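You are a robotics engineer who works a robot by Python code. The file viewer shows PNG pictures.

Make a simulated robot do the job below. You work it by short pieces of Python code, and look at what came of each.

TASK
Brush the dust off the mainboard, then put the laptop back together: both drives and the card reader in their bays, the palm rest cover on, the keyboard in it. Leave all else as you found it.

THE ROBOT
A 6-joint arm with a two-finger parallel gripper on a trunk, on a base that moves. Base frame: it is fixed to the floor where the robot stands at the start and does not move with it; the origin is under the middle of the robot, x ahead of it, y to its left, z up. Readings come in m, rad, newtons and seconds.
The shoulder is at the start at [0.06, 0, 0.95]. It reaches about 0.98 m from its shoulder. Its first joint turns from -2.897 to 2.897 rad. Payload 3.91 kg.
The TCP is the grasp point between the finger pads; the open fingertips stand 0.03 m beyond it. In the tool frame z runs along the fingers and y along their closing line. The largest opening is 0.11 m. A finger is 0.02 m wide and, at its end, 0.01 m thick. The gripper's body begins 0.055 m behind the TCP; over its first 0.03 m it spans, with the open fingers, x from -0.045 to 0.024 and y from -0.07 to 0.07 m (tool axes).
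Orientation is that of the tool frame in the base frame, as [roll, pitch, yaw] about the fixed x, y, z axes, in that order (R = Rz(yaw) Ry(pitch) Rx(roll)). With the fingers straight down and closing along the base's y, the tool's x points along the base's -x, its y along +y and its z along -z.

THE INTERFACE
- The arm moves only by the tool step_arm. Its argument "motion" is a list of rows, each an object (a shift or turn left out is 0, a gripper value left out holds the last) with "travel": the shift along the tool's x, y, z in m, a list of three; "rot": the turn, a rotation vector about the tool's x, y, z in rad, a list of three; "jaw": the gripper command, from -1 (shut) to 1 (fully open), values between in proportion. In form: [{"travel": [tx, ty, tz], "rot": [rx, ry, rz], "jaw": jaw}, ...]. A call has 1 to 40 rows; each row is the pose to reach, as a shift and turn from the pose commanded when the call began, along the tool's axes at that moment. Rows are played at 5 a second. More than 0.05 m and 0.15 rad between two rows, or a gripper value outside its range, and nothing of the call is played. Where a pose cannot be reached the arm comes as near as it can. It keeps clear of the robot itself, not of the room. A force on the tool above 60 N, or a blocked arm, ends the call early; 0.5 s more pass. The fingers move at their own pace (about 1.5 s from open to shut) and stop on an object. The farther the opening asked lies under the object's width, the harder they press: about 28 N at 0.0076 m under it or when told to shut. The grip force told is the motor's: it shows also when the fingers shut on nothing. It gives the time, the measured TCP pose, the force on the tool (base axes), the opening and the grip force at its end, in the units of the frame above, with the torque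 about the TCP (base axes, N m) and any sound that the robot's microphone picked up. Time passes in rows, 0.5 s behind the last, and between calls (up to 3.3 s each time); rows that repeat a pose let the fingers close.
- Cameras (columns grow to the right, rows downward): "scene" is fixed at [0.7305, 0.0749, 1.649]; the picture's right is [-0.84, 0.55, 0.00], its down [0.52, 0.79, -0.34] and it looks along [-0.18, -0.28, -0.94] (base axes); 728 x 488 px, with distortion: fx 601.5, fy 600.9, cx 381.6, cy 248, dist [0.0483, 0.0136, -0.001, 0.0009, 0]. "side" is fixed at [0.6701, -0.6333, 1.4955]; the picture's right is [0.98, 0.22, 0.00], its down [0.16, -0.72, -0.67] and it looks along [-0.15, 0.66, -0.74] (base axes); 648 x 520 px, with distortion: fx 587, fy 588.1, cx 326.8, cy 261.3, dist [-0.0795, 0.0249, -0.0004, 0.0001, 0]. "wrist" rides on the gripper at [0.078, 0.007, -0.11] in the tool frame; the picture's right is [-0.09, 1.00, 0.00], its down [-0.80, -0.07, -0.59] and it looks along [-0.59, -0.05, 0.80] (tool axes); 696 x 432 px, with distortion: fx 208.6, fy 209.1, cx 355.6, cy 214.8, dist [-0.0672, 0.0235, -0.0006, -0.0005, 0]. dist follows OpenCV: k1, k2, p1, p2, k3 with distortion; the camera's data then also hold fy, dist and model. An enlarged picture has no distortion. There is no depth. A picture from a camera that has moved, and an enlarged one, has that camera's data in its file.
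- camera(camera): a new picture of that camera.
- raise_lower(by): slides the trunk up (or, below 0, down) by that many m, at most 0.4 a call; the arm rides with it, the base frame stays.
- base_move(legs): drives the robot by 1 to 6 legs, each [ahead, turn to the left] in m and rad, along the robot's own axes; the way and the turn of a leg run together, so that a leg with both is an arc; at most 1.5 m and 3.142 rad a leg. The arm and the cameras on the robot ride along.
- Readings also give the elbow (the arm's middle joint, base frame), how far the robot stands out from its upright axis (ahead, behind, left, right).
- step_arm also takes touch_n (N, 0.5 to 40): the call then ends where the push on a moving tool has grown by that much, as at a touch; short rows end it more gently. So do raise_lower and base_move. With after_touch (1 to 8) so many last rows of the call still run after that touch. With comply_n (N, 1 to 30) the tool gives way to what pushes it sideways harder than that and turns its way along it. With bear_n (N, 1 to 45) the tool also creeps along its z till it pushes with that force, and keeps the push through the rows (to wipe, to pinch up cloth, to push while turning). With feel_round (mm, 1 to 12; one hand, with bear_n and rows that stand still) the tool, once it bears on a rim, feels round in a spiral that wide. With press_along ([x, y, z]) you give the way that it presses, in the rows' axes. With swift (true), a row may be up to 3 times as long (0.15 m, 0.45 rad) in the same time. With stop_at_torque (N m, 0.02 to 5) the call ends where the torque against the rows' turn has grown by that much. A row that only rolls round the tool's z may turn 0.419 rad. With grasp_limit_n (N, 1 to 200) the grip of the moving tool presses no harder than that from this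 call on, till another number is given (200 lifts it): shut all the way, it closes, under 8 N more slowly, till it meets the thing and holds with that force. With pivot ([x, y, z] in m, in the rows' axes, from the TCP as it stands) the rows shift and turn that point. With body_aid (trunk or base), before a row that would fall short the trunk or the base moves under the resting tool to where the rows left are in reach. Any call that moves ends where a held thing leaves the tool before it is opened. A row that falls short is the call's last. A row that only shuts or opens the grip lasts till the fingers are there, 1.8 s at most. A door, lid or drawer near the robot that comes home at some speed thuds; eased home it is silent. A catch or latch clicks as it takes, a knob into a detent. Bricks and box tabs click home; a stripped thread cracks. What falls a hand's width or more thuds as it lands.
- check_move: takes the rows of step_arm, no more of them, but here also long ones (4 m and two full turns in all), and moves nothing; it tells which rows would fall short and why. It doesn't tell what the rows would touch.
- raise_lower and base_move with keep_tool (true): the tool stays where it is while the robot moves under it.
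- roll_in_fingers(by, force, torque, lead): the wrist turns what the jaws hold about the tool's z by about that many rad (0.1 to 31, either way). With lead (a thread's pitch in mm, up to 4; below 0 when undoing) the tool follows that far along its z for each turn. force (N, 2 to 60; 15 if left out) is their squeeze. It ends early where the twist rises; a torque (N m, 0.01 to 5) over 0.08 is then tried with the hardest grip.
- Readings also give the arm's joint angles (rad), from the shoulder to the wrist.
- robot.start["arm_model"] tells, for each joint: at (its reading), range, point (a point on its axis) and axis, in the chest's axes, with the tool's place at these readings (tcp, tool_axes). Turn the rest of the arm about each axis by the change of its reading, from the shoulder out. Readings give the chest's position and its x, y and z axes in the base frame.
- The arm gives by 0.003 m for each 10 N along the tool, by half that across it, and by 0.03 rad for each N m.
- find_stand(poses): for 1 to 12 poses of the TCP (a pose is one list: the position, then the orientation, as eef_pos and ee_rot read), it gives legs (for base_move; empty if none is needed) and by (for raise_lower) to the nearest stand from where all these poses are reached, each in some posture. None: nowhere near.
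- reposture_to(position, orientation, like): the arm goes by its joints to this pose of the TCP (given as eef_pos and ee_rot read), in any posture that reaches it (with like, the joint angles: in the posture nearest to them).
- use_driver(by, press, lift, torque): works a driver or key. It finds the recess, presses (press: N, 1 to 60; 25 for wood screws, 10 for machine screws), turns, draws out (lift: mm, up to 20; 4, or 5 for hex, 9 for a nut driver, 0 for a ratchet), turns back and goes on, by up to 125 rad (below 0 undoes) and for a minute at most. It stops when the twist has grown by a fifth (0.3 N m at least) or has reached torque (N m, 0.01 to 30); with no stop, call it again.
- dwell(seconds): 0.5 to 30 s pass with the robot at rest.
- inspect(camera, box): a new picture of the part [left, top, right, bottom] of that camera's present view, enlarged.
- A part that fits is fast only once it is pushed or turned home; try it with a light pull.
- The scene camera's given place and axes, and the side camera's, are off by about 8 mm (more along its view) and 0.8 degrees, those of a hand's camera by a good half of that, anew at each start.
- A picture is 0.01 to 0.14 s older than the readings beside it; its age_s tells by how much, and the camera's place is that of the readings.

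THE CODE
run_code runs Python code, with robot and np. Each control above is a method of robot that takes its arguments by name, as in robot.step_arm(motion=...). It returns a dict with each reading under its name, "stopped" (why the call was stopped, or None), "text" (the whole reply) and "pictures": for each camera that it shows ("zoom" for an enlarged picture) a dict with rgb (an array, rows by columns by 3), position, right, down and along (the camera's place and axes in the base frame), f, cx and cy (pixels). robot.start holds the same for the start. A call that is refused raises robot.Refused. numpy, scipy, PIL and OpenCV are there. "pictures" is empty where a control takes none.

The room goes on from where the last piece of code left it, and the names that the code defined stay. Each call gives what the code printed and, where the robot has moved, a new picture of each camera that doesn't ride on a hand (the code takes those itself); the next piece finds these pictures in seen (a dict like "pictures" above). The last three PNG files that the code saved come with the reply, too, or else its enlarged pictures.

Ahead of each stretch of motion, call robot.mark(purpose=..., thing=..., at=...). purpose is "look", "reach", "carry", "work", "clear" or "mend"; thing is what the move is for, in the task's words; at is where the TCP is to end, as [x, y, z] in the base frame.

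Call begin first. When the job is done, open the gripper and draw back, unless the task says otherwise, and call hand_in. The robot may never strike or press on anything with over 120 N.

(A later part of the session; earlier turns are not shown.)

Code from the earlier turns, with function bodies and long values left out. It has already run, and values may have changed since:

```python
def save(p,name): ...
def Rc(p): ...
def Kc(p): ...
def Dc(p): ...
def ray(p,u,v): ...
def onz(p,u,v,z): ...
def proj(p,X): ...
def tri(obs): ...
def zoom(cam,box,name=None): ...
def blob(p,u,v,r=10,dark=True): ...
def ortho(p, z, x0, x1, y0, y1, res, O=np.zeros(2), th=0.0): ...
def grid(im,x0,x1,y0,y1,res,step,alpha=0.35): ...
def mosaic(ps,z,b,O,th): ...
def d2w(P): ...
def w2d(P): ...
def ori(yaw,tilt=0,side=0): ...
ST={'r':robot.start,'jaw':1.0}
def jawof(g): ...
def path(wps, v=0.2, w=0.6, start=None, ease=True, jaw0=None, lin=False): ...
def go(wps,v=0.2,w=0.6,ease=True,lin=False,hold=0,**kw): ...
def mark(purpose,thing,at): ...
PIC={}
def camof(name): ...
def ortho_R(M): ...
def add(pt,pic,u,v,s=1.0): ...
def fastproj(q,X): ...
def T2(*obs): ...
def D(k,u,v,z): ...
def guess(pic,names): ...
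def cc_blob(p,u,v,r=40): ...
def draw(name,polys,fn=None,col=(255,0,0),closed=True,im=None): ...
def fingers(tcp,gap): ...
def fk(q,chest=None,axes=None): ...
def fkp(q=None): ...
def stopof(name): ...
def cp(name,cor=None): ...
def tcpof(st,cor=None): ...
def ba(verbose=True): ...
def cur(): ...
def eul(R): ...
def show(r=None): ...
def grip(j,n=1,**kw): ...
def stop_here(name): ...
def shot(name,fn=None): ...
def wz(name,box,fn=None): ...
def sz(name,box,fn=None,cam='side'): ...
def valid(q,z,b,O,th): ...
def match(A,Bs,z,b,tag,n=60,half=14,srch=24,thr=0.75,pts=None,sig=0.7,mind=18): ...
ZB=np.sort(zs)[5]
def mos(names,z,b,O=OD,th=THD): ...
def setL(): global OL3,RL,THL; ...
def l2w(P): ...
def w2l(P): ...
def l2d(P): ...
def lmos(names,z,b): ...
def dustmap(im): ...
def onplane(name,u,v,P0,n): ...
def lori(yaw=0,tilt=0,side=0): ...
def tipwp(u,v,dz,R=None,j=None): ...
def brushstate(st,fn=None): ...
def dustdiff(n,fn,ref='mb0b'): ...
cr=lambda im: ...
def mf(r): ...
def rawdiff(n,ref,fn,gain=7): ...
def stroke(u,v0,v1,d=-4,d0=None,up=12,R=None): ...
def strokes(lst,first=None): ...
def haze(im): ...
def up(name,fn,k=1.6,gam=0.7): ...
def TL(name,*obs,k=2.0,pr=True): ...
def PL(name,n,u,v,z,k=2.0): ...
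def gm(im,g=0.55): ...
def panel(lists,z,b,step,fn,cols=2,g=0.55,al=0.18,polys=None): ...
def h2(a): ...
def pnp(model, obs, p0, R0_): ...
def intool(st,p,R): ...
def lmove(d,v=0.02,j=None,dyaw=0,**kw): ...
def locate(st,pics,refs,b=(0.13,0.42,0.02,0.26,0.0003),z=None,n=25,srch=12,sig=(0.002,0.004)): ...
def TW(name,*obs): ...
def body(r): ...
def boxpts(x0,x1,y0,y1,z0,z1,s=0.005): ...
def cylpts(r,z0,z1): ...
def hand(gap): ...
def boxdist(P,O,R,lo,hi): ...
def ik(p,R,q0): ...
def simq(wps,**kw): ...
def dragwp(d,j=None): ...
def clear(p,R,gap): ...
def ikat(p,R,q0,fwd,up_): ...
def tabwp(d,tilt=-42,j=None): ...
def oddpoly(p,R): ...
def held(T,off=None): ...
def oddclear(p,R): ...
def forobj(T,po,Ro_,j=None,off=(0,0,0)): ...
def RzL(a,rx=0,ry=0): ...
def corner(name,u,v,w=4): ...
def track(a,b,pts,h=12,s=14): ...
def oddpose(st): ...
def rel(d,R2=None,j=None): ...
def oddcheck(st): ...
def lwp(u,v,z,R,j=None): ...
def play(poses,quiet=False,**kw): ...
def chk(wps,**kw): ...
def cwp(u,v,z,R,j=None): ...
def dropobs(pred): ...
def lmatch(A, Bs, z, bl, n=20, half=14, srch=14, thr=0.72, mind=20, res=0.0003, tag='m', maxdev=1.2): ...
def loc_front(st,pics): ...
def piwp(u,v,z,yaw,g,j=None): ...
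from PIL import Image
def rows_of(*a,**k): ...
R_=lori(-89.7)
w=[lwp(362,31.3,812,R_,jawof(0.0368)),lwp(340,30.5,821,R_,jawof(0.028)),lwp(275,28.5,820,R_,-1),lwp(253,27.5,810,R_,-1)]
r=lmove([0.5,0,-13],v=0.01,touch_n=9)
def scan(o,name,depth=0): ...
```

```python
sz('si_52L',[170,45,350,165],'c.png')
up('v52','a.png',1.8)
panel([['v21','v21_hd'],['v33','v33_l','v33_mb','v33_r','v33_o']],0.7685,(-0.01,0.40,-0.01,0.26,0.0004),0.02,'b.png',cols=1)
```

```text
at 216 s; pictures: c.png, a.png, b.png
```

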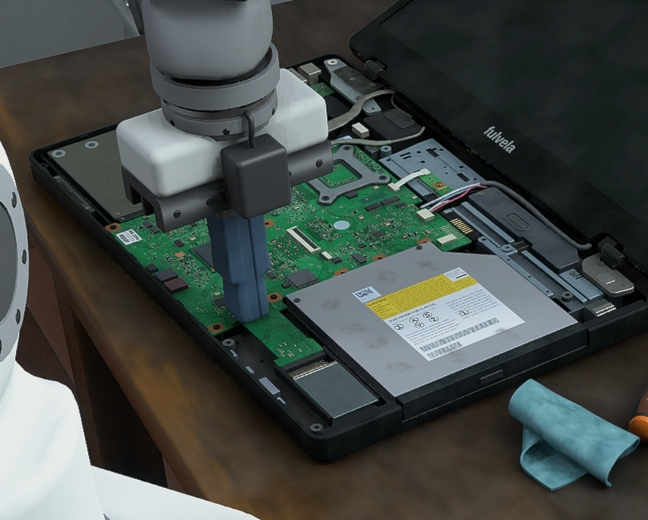

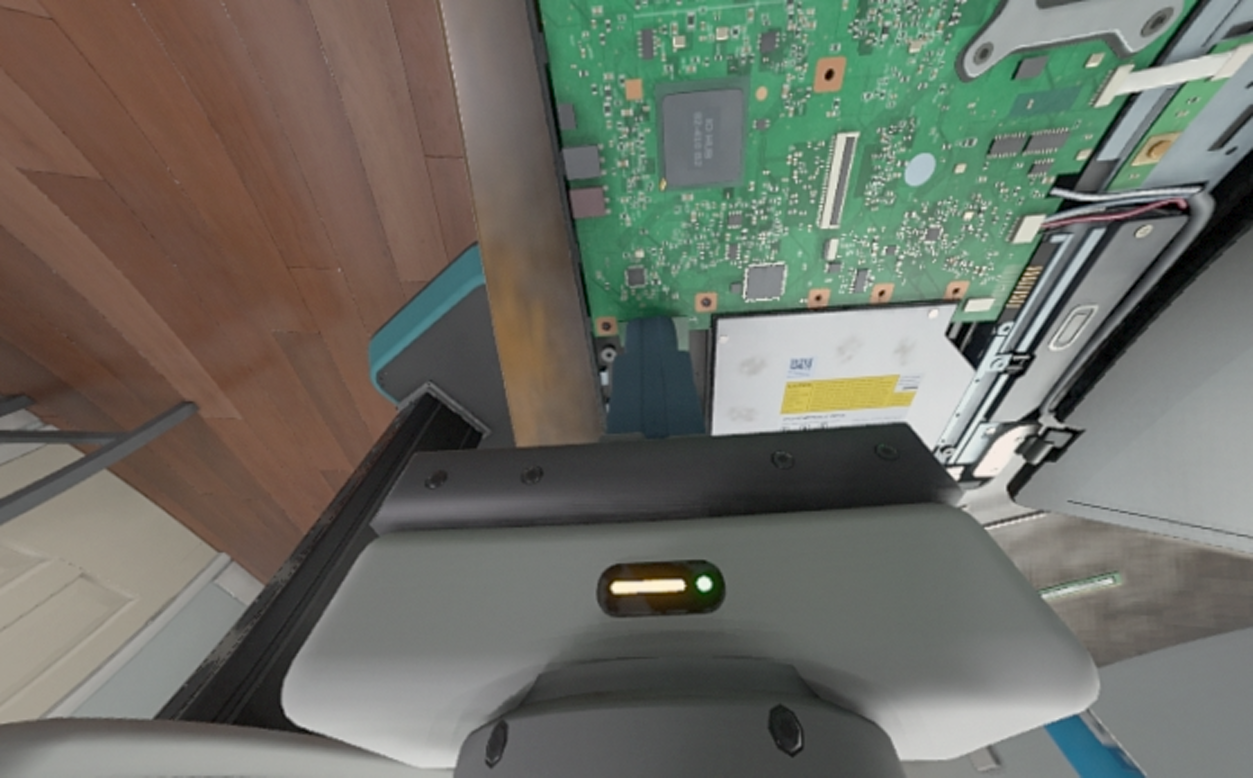

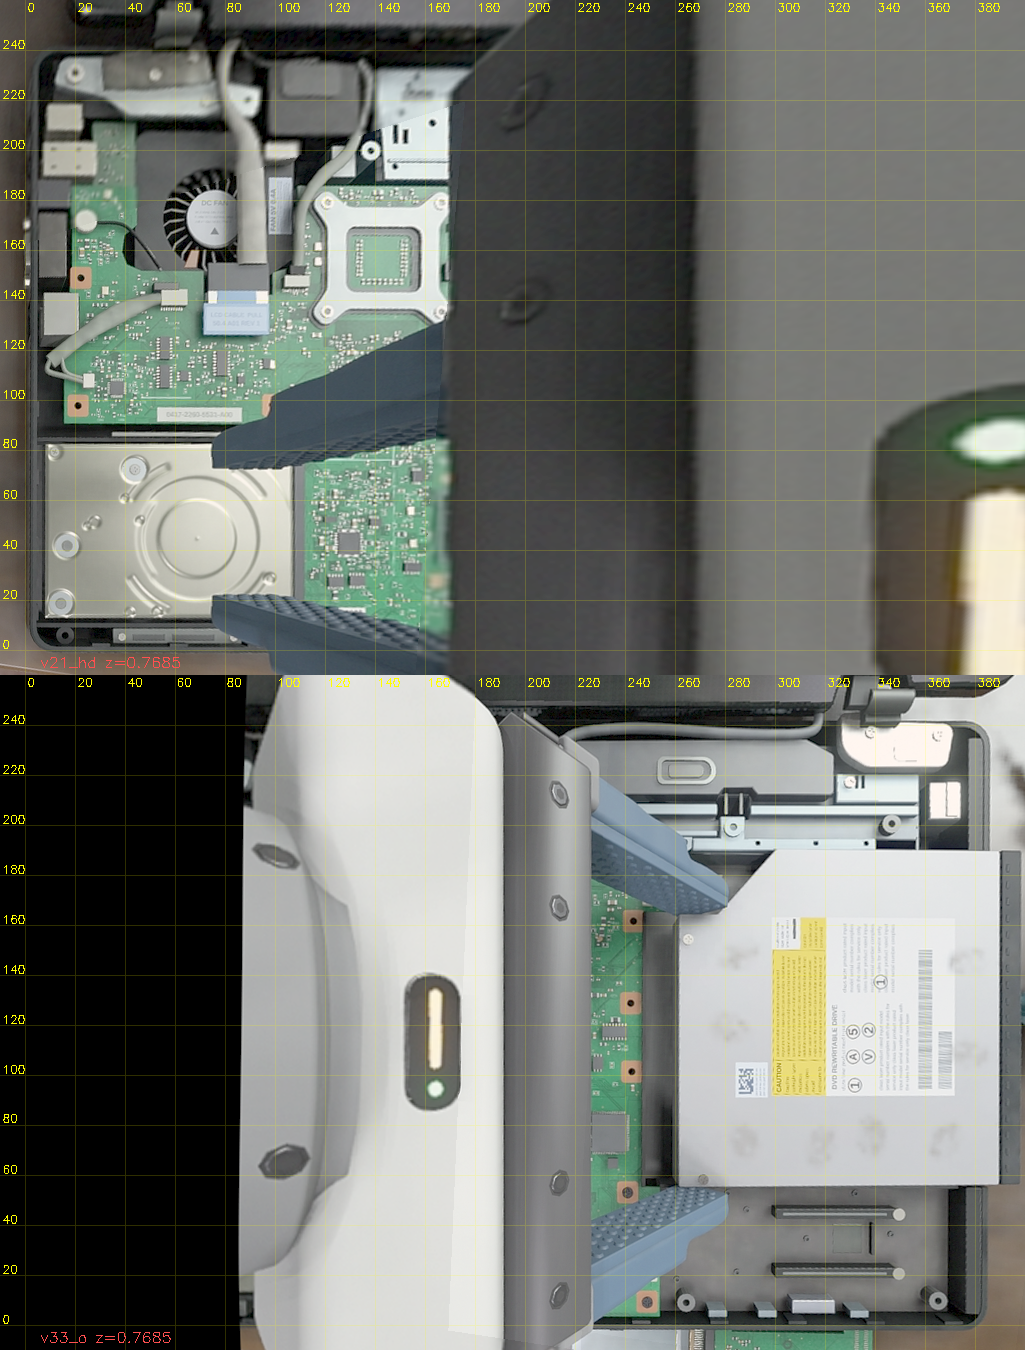

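```python
OFFL=np.array([2.3,-0.7,0.0])
w=[lwp(250,28.5,813,R_,-1),lwp(215,32,824,R_,-1),lwp(100,45,822,R_,-1),lwp(64,48,804,R_,-1)]
mark('reach','hard drive',lwp(64,48,798.5,R_)[0])
if chk(w):
    r=go(w,v=0.16); show(r)
    shot('v53'); wz('v53_a',[250,60,480,230]); sz('si_53',[170,55,250,120])
    mark('work','hard drive',lwp(64,48,797,R_)[0])
    r=lmove([0,0,-12],v=0.01,touch_n=14); show(r)
    shot('v54'); wz('v54_a',[250,60,480,230],'a.png'); sz('si_54',[170,55,250,120],'c.png')
```

```text
every row is in reach
t 218.6 cmd [0.2114 0.0722 0.804 ] [-81.8   0.    0. ] | fk [0.2129 0.0711 0.8036] [-81.8  -0.1  -0. ] | read [0.2134 0.0707 0.8027] 
   F [-0.1  0.1  0.7] T [-0.05 -0.01 -0.01] gap 0.0 grip 21.9 q [-0.485, 1.066, 0.0, 1.388, 0.003, 0.686, 2.578] stop: None []
t 218.6 cmd [0.2114 0.0722 0.804 ] [-81.8   0.    0. ] | fk [0.2129 0.0711 0.8036] [-81.8  -0.1  -0. ] | read [0.2134 0.0707 0.8027] 
   F [-0.1  0.1  0.7] T [-0.05 -0.01 -0.01] gap 0.0 grip 21.9 q [-0.485, 1.066, 0.0, 1.388, 0.003, 0.686, 2.578] stop: None []
t 220.5 cmd [0.2114 0.0722 0.792 ] [-81.8   0.    0. ] | fk [0.211  0.0703 0.7979] [-81.8  -0.2   0.1] | read [0.2131 0.0711 0.7972] 
   F [ 2.4 -2.  12.9] T [-0.01 -0.17 -0.01] gap 0.0 grip 21.8 q [-0.485, 1.082, 0.0, 1.375, 0.002, 0.682, 2.58] stop: None []
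t 220.5 cmd [0.2114 0.0722 0.792 ] [-81.8   0.    0. ] | fk [0.211  0.0703 0.7979] [-81.8  -0.2   0.1] | read [0.2131 0.0711 0.7972] 
   F [ 2.4 -2.  12.9] T [-0.01 -0.17 -0.01] gap 0.0 grip 21.8 q [-0.485, 1.082, 0.0, 1.375, 0.002, 0.682, 2.58] stop: None []
at 221 s; pictures: scene, side, a.png, c.png
```

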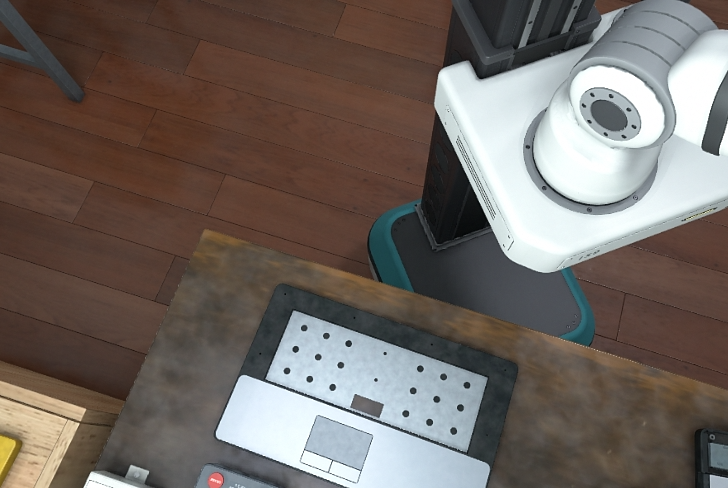

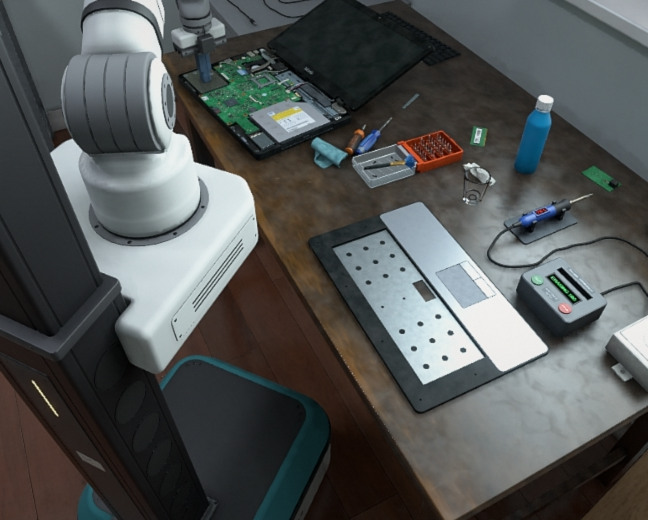

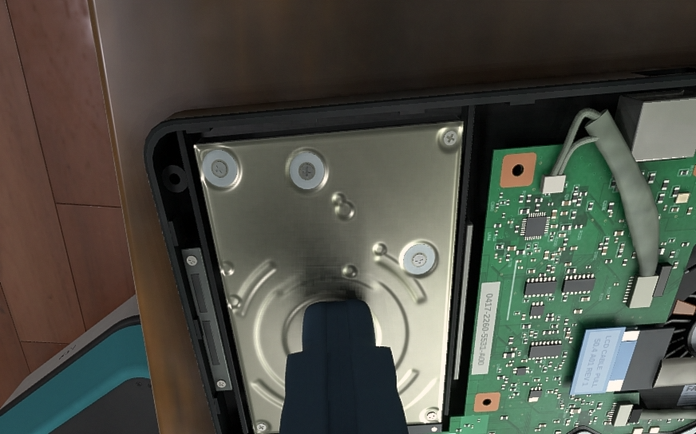

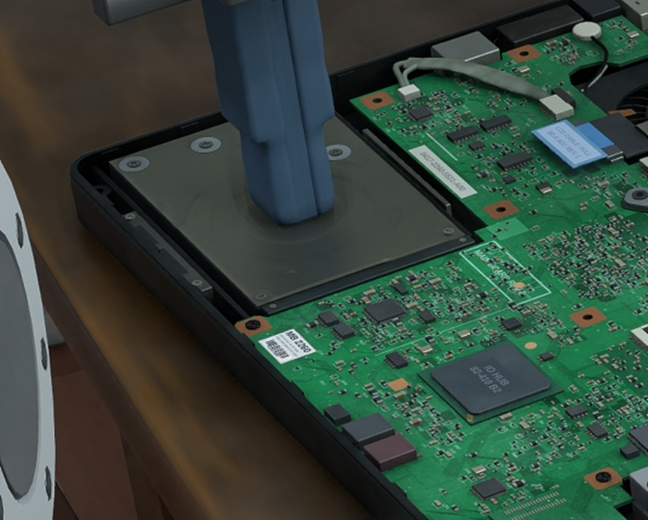

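```python
L_=[k for k in PIC if k.startswith('v12_t')]
print(lmatch('v54_a',['v21_hd','v20_hd'],ZB,(0.01,0.11,0.09,0.15)))
print(locate('v54',[],[],sig=(0.002,0.004)))
panel([['v54_a'],['si_54'],['si_53'],['v14_lap']],0.7685,(-0.005,0.135,-0.005,0.10,0.0002),0.01,'a.png',cols=2)
panel([['v11_bay'],L_,['v17_hd'],['v21_hd']],0.7640,(-0.005,0.135,-0.005,0.10,0.0002),0.01,'b.png',cols=2)
up('v11_bay','c.png',1.8)
```

```text
[]
v54 matches 0 corr [0. 0. 0.] [0. 0. 0.] tcp L [ 61.1  46.8 797.9] [-81.83  -0.22   0.06]
(array([0.1287, 0.5172, 0.7979]), array([[-0.7405,  0.6721, -0.0022],
       [ 0.6721,  0.7405,  0.0034],
       [ 0.0039,  0.001 , -1.    ]]))
at 221 s; pictures: a.png, b.png, c.png
```

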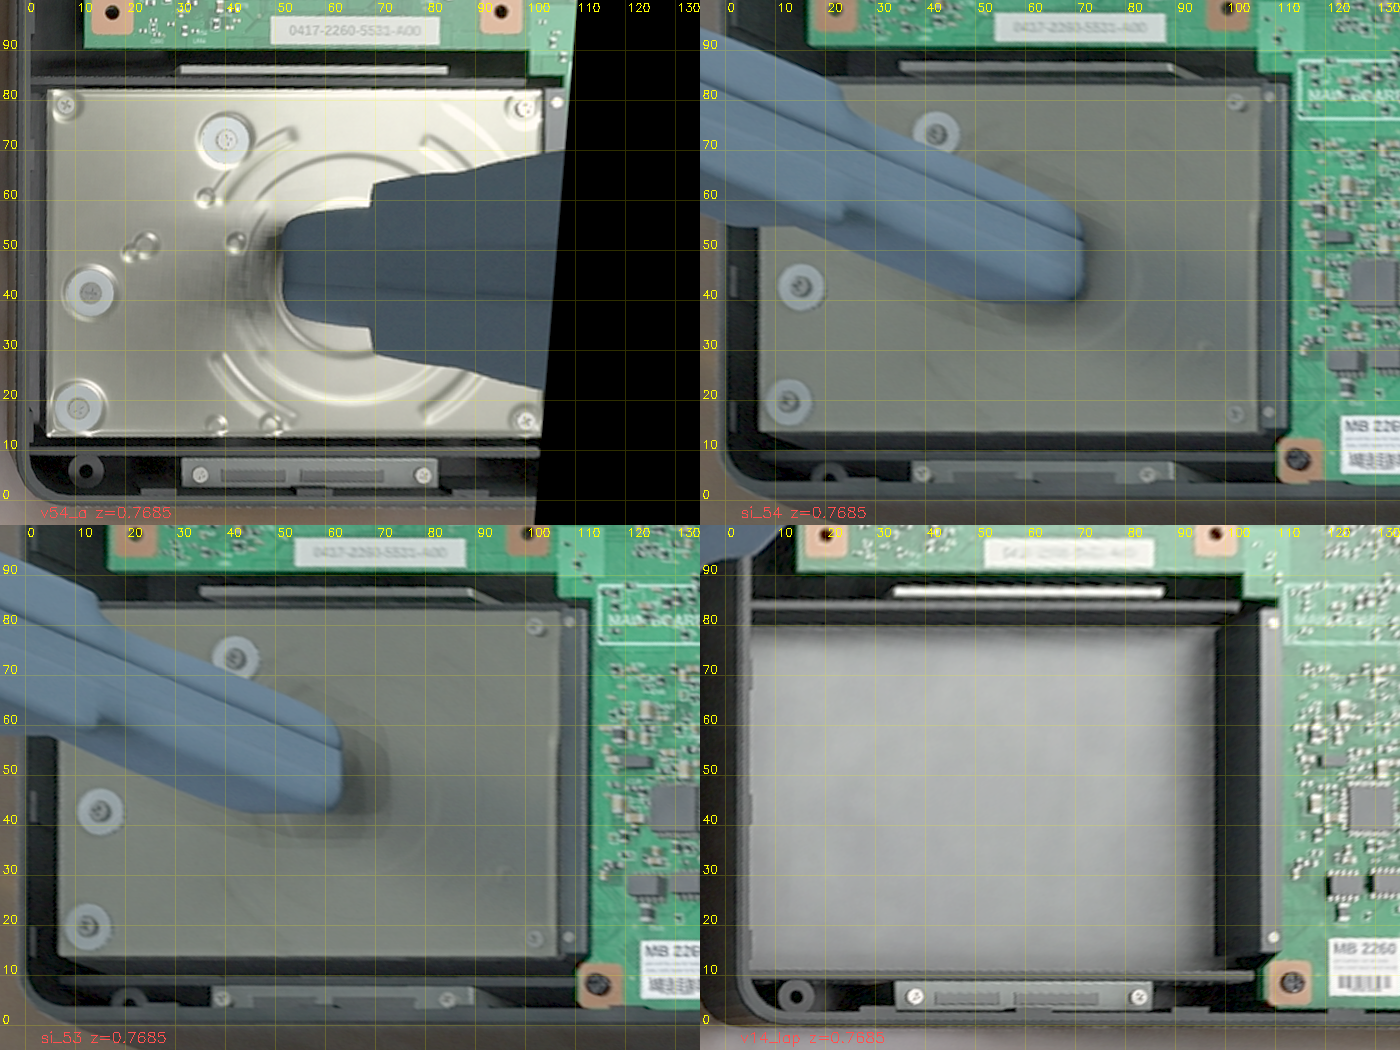

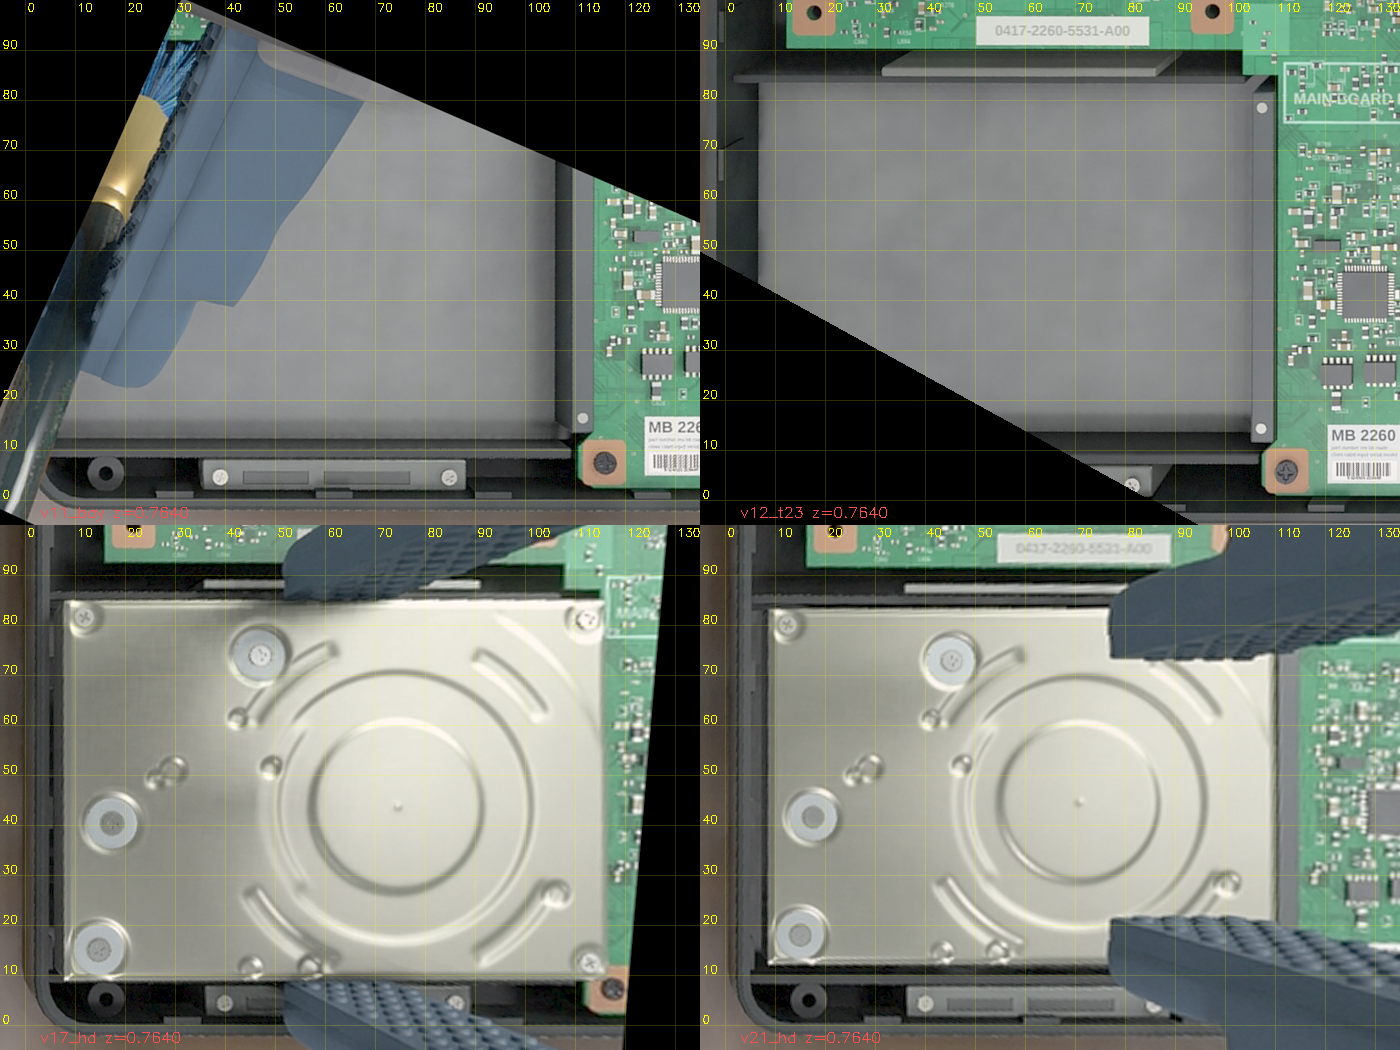

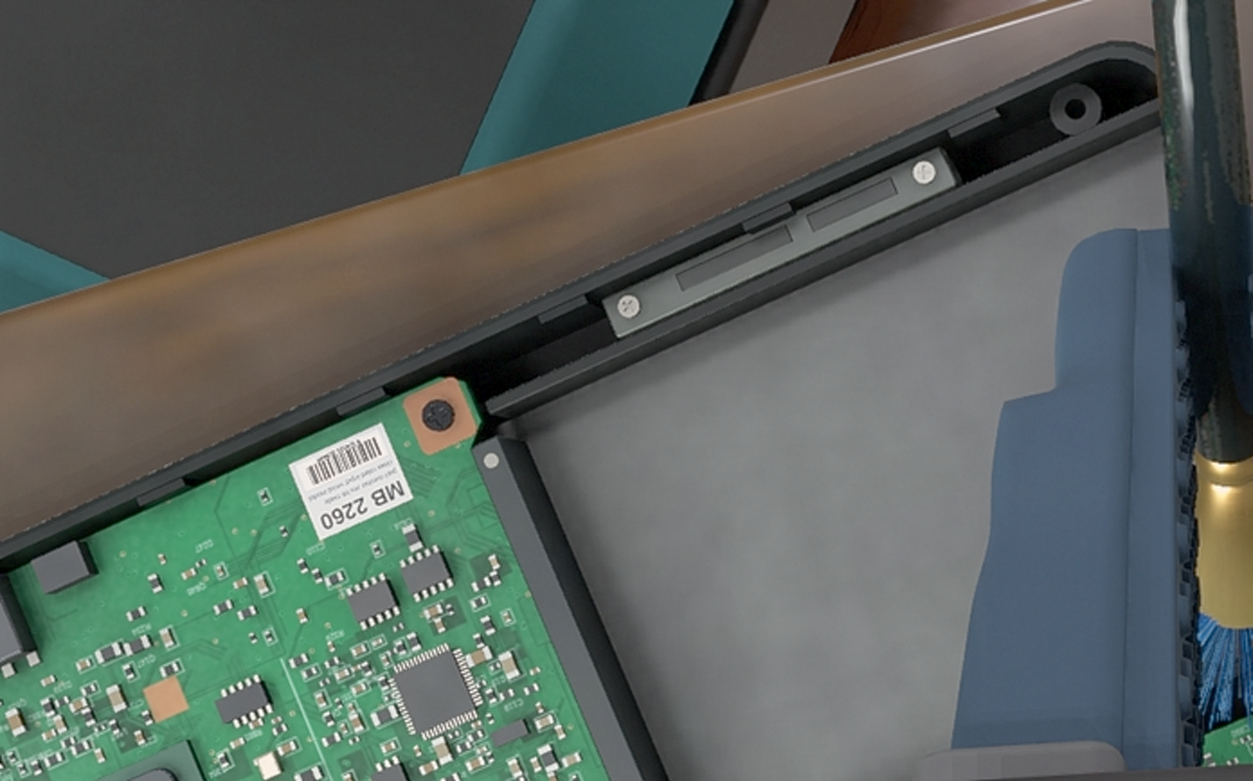

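```python
r=lmove([0,0,-4],v=0.01,hold=1); show(r)
shot('v55'); wz('v55_a',[250,60,480,230]); sz('si_55',[170,55,250,120])
print(np.abs(PIC['si_55']['rgb'].astype(int)-PIC['si_54']['rgb']).mean())
w=[lwp(64,48,808,R_,-1),lwp(95,57,824,R_,-1),lwp(270,112,824,R_,-1),lwp(310,122,806,R_,-1)]
mark('reach','DVD drive',lwp(310,122,800.4,R_)[0])
if chk(w):
    r=go(w,v=0.16); show(r)
    shot('v56'); wz('v56_a',[220,40,500,230],'a.png'); sz('si_56',[225,85,345,170],'c.png')
```

```text
t 221.6 cmd [0.2114 0.0722 0.788 ] [-81.8   0.    0. ] | fk [0.2124 0.0706 0.7978] [-81.8  -0.1   0. ] | read [0.213  0.071  0.7972] 
   F [ 5.8 -1.  22.2] T [-0.02 -0.27  0.02] gap 0.0 grip 22.3 q [-0.485, 1.086, 0.0, 1.37, 0.0, 0.686, 2.581] stop: None []
t 221.6 cmd [0.2114 0.0722 0.788 ] [-81.8   0.    0. ] | fk [0.2124 0.0706 0.7978] [-81.8  -0.1   0. ] | read [0.213  0.071  0.7972] 
   F [ 5.8 -1.  22.2] T [-0.02 -0.27  0.02] gap 0.0 grip 22.3 q [-0.485, 1.086, 0.0, 1.37, 0.0, 0.686, 2.581] stop: None []
1.2863880974992086
every row is in reach
t 224.3 cmd [0.4449 0.1793 0.806 ] [-81.8   0.    0. ] | fk [0.4454 0.1789 0.806 ] [-81.9  -0.4   0. ] | read [0.4459 0.1778 0.804 ] 
   F [ 0.5 -0.   0. ] T [ 0.04 -0.    0.02] gap 0.0 grip 22.3 q [-0.089, 0.867, 0.0, 1.895, 0.014, 0.375, 2.173] stop: None []
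t 224.3 cmd [0.4449 0.1793 0.806 ] [-81.8   0.    0. ] | fk [0.4454 0.1789 0.806 ] [-81.9  -0.4   0. ] | read [0.4459 0.1778 0.804 ] 
   F [ 0.5 -0.   0. ] T [ 0.04 -0.    0.02] gap 0.0 grip 22.3 q [-0.089, 0.867, 0.0, 1.895, 0.014, 0.375, 2.173] stop: None []
at 224 s; pictures: scene, side, a.png, c.png
```

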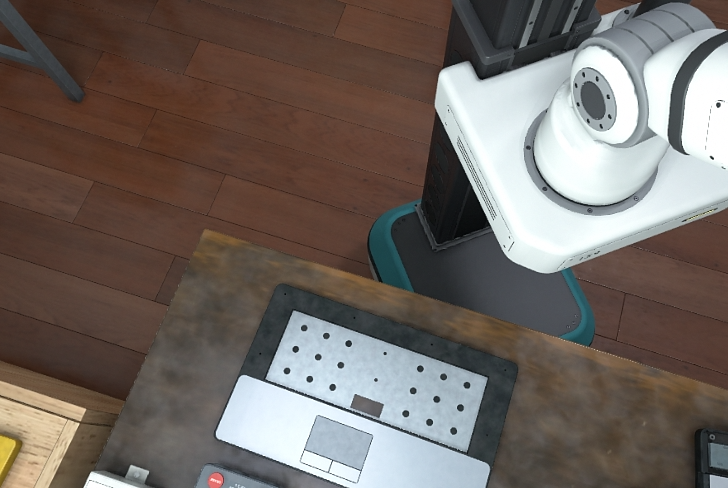

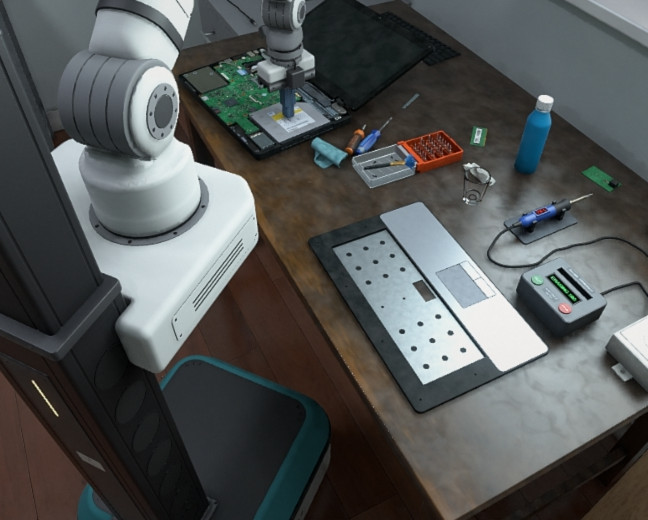

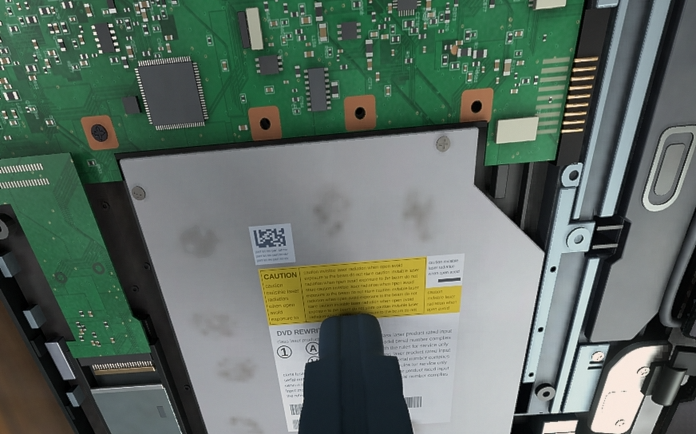

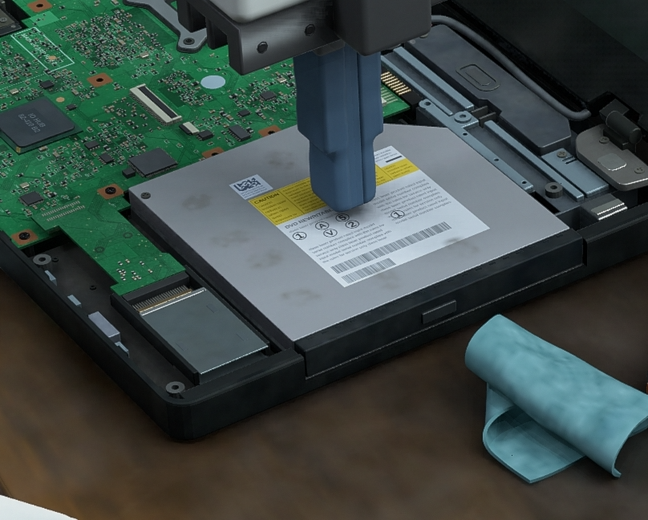

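```python
mark('work','DVD drive',lwp(310,122,799,R_)[0])
r=lmove([0,0,-14],v=0.012,touch_n=18); show(r)
shot('v57'); wz('v57_a',[220,40,500,230],'a.png'); sz('si_57',[225,85,345,170],'c.png')
print(np.abs(PIC['si_57']['rgb'].astype(int)-PIC['si_56']['rgb']).mean())
Image.fromarray(np.clip(np.abs(PIC['si_57']['rgb'].astype(int)-PIC['si_56']['rgb'])*4,0,255).astype(np.uint8)).save('b.png')
```

```text
t 226.5 cmd [0.4446 0.1781 0.8003] [-81.8  -0.    0.2] | fk [0.4446 0.1781 0.8003] [-81.8  -0.    0.2] | read [0.4436 0.1784 0.8003] 
   F [1.2 1.5 2. ] T [ 0.03 -0.05  0.  ] gap 0.0 grip 22.2 q [-0.094, 0.88, 0.0, 1.89, -0.005, 0.368, 2.194] stop: stopped in row 8: the force on the tool changed by as much as was asked; the commanded pose now lies on the row's line, as far along as the tool got ["stopped in row 8: the force on the tool changed by as much as was asked; the commanded pose now lies on the row's line, as far along as the tool got"]
t 226.5 cmd [0.4446 0.1781 0.8003] [-81.8  -0.    0.2] | fk [0.4446 0.1781 0.8003] [-81.8  -0.    0.2] | read [0.4436 0.1784 0.8003] 
   F [1.2 1.5 2. ] T [ 0.03 -0.05  0.  ] gap 0.0 grip 22.2 q [-0.094, 0.88, 0.0, 1.89, -0.005, 0.368, 2.194] stop: stopped in row 8: the force on the tool changed by as much as was asked; the commanded pose now lies on the row's line, as far along as the tool got ["stopped in row 8: the force on the tool changed by as much as was asked; the commanded pose now lies on the row's line, as far along as the tool got"]
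2.7984864672364673
at 226 s; pictures: scene, side, a.png, c.png, b.png
```

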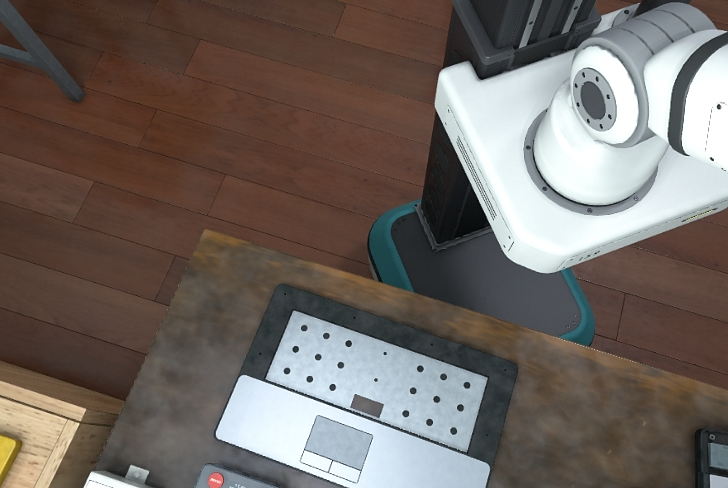

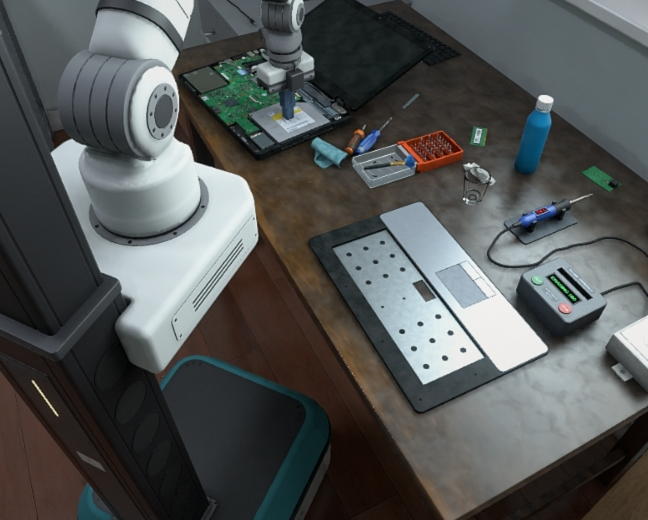

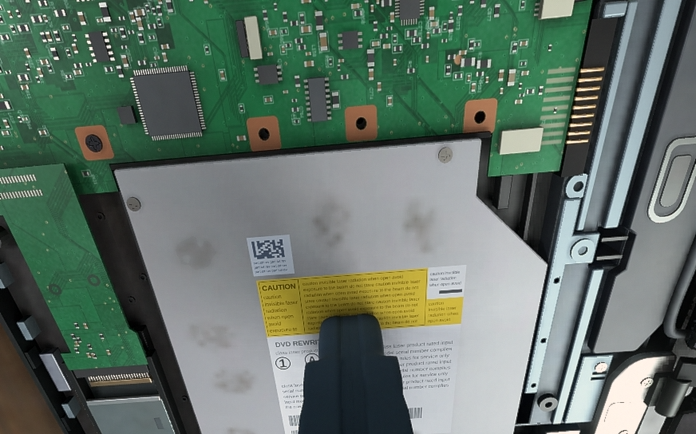

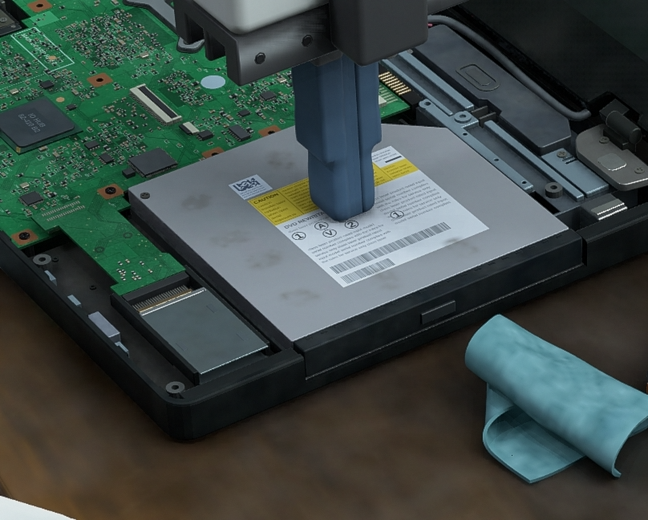

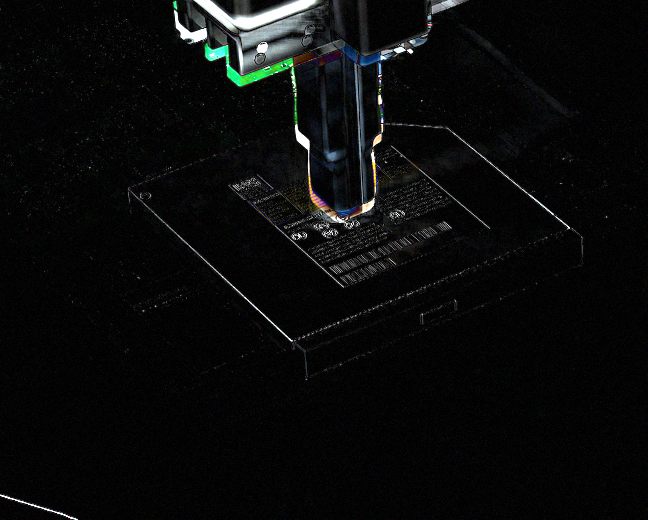

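```python
sz('si_57b',[270,100,370,180])
panel([['si_57b'],['v36','v36_a']],0.7600,(0.35,0.50,0.03,0.23,0.0003),0.01,'a.png',cols=2)
im=np.concatenate([np.clip(np.abs(PIC[a]['rgb'].astype(int)-PIC[b]['rgb'])*4,0,255).astype(np.uint8) for a,b in [('si_53','si_54'),('si_54','si_55')]],1)
Image.fromarray(im).save('b.png')
print(lmatch('v57_a',['v51_b','v52_b','v52_a'],ZB,(0.20,0.243,0.03,0.16))[:2])
print(locate('v57',[],[],sig=(0.002,0.004)))
panel([['v57_a'],['v33_r','v33_o'],['v32_r','v32_mb'],['v22_mb']],0.7690,(0.22,0.30,0.04,0.20,0.0002),0.01,'c.png',cols=4)
```

```text
[]
v57 matches 0 corr [0. 0. 0.] [0. 0. 0.] tcp L [307.2 121.5 800.3] [-81.76  -0.03   0.22]
(array([0.3606, 0.406 , 0.8003]), array([[-0.7413,  0.6712,  0.0022],
       [ 0.6712,  0.7413,  0.0033],
       [ 0.0006,  0.0039, -1.    ]]))
at 226 s; pictures: a.png, b.png, c.png
```

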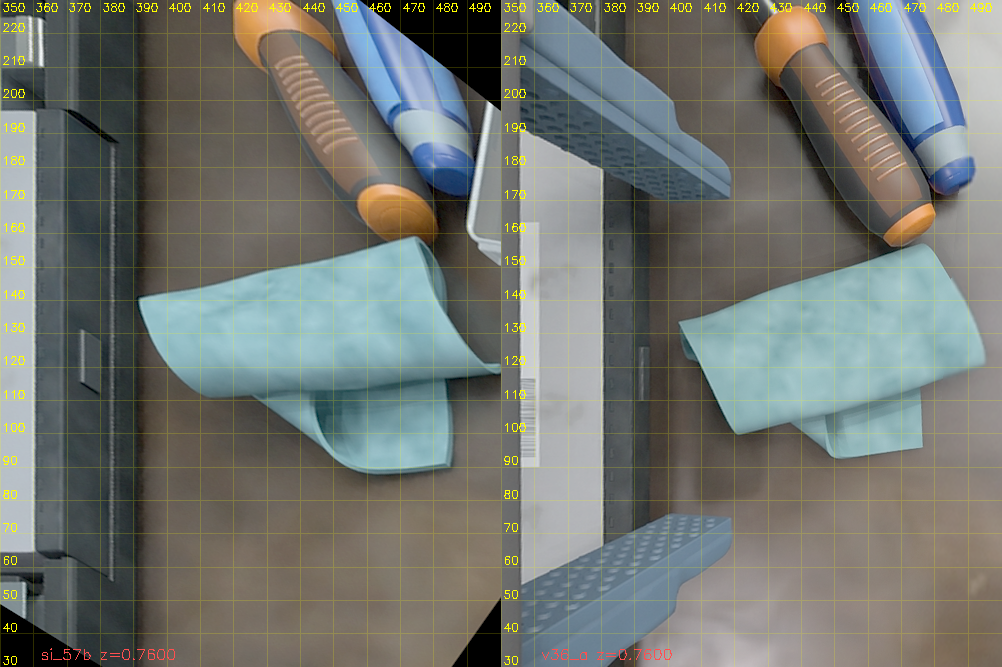

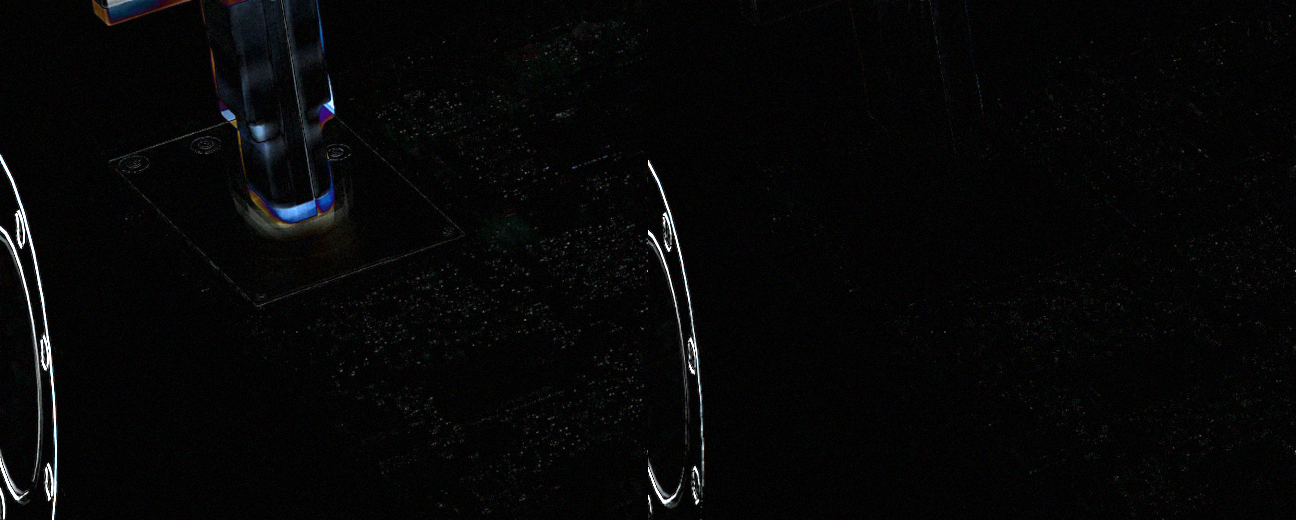

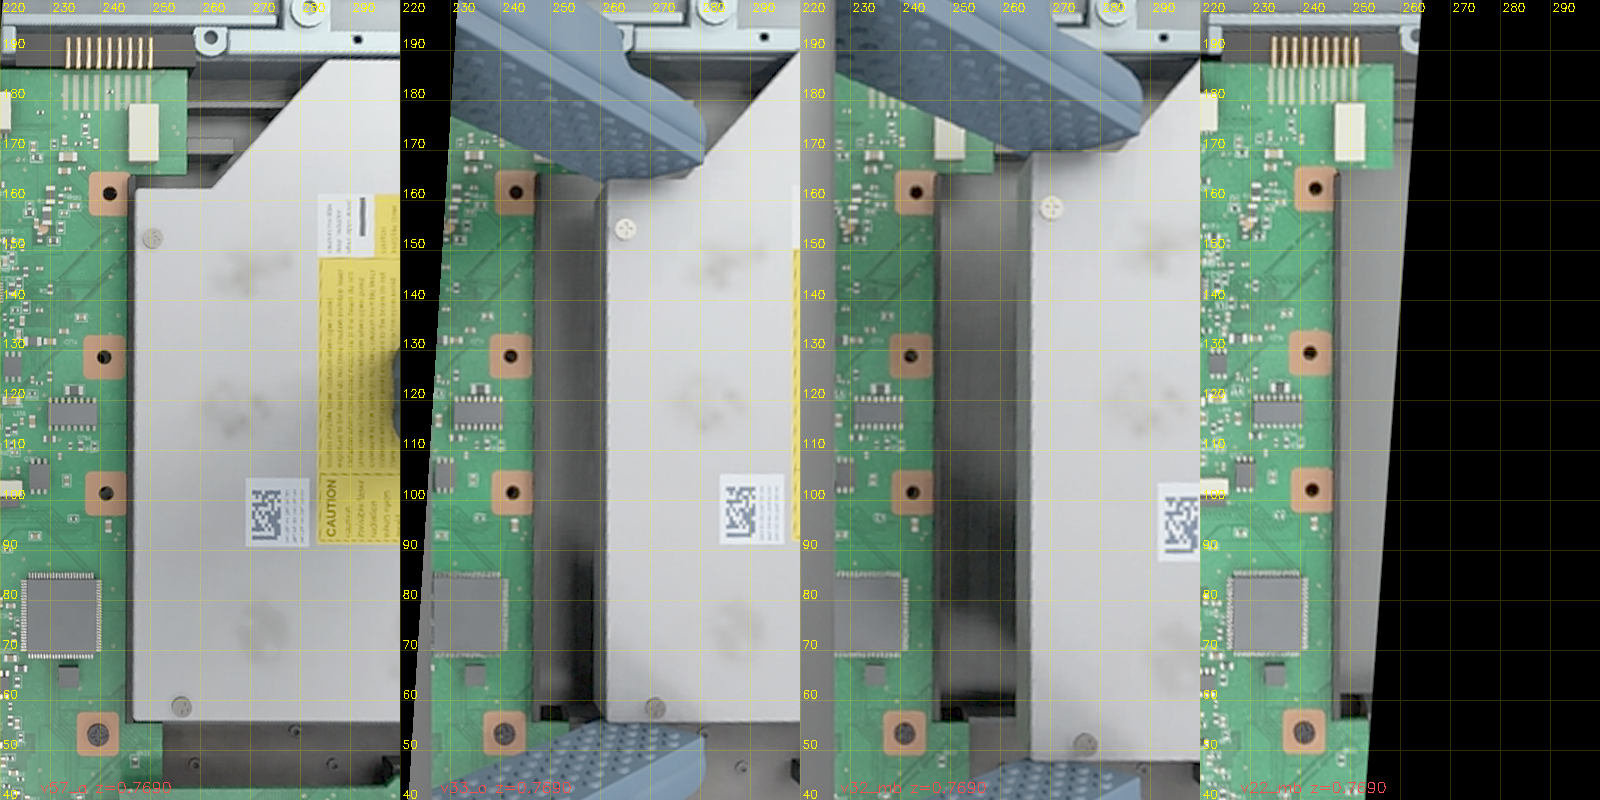

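```python
OFFL=np.array([2.0,-0.7,0.0])
w=[lwp(312,121,810,R_,-1),lwp(340,107,816,R_,-1),lwp(392,84,814,R_,-1),lwp(402,80,802,R_,-1),lwp(401,80,792.5,R_,-1)]
mark('reach','DVD drive',lwp(394,80,792.5,R_)[0])
print(np.round(simq(w)[-1],3))
if chk(w):
    r=go(w,v=0.10); show(r)
    sz('si_58',[225,85,345,170])
    mark('work','DVD drive',lwp(393,80,792.5,R_)[0])
    r=lmove([-12,0,0],v=0.01,touch_n=8); show(r)
    shot('v59'); wz('v59_a',[220,40,500,230],'a.png'); sz('si_59',[225,85,345,170],'c.png')
    Image.fromarray(np.clip(np.abs(PIC['si_59']['rgb'].astype(int)-PIC['si_58']['rgb'])*4,0,255).astype(np.uint8)).save('b.png')
```

```text
[0.028 0.821 0.    2.149 0.    0.172 2.068 0.   ]
every row is in reach
t 228.5 cmd [0.5411 0.1503 0.7925] [-81.8   0.    0. ] | fk [0.5421 0.1497 0.7922] [-81.7   0.   -0.3] | read [0.5408 0.1501 0.7916] 
   F [-0.8  0.9  0.2] T [0.01 0.01 0.05] gap 0.0 grip 21.8 q [0.03, 0.822, 0.0, 2.149, 0.012, 0.175, 2.053] stop: None []
t 228.5 cmd [0.5411 0.1503 0.7925] [-81.8   0.    0. ] | fk [0.5421 0.1497 0.7922] [-81.7   0.   -0.3] | read [0.5408 0.1501 0.7916] 
   F [-0.8  0.9  0.2] T [0.01 0.01 0.05] gap 0.0 grip 21.8 q [0.03, 0.822, 0.0, 2.149, 0.012, 0.175, 2.053] stop: None []
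t 231.0 cmd [0.5324 0.1493 0.7932] [-81.7   0.2  -0.4] | fk [0.5324 0.1493 0.7932] [-81.7   0.2  -0.4] | read [0.5324 0.1491 0.7923] 
   F [ 2.2 -0.2  0.3] T [ 0.03 -0.01  0.01] gap 0.0 grip 21.3 q [0.01, 0.824, 0.0, 2.131, -0.002, 0.194, 2.087] stop: stopped in row 9: the force on the tool changed by as much as was asked; the commanded pose now lies on the row's line, as far along as the tool got ["stopped in row 9: the force on the tool changed by as much as was asked; the commanded pose now lies on the row's line, as far along as the tool got"]
t 231.0 cmd [0.5324 0.1493 0.7932] [-81.7   0.2  -0.4] | fk [0.5324 0.1493 0.7932] [-81.7   0.2  -0.4] | read [0.5324 0.1491 0.7923] 
   F [ 2.2 -0.2  0.3] T [ 0.03 -0.01  0.01] gap 0.0 grip 21.3 q [0.01, 0.824, 0.0, 2.131, -0.002, 0.194, 2.087] stop: stopped in row 9: the force on the tool changed by as much as was asked; the commanded pose now lies on the row's line, as far along as the tool got ["stopped in row 9: the force on the tool changed by as much as was asked; the commanded pose now lies on the row's line, as far along as the tool got"]
at 231 s; pictures: scene, side, a.png, c.png, b.png
```

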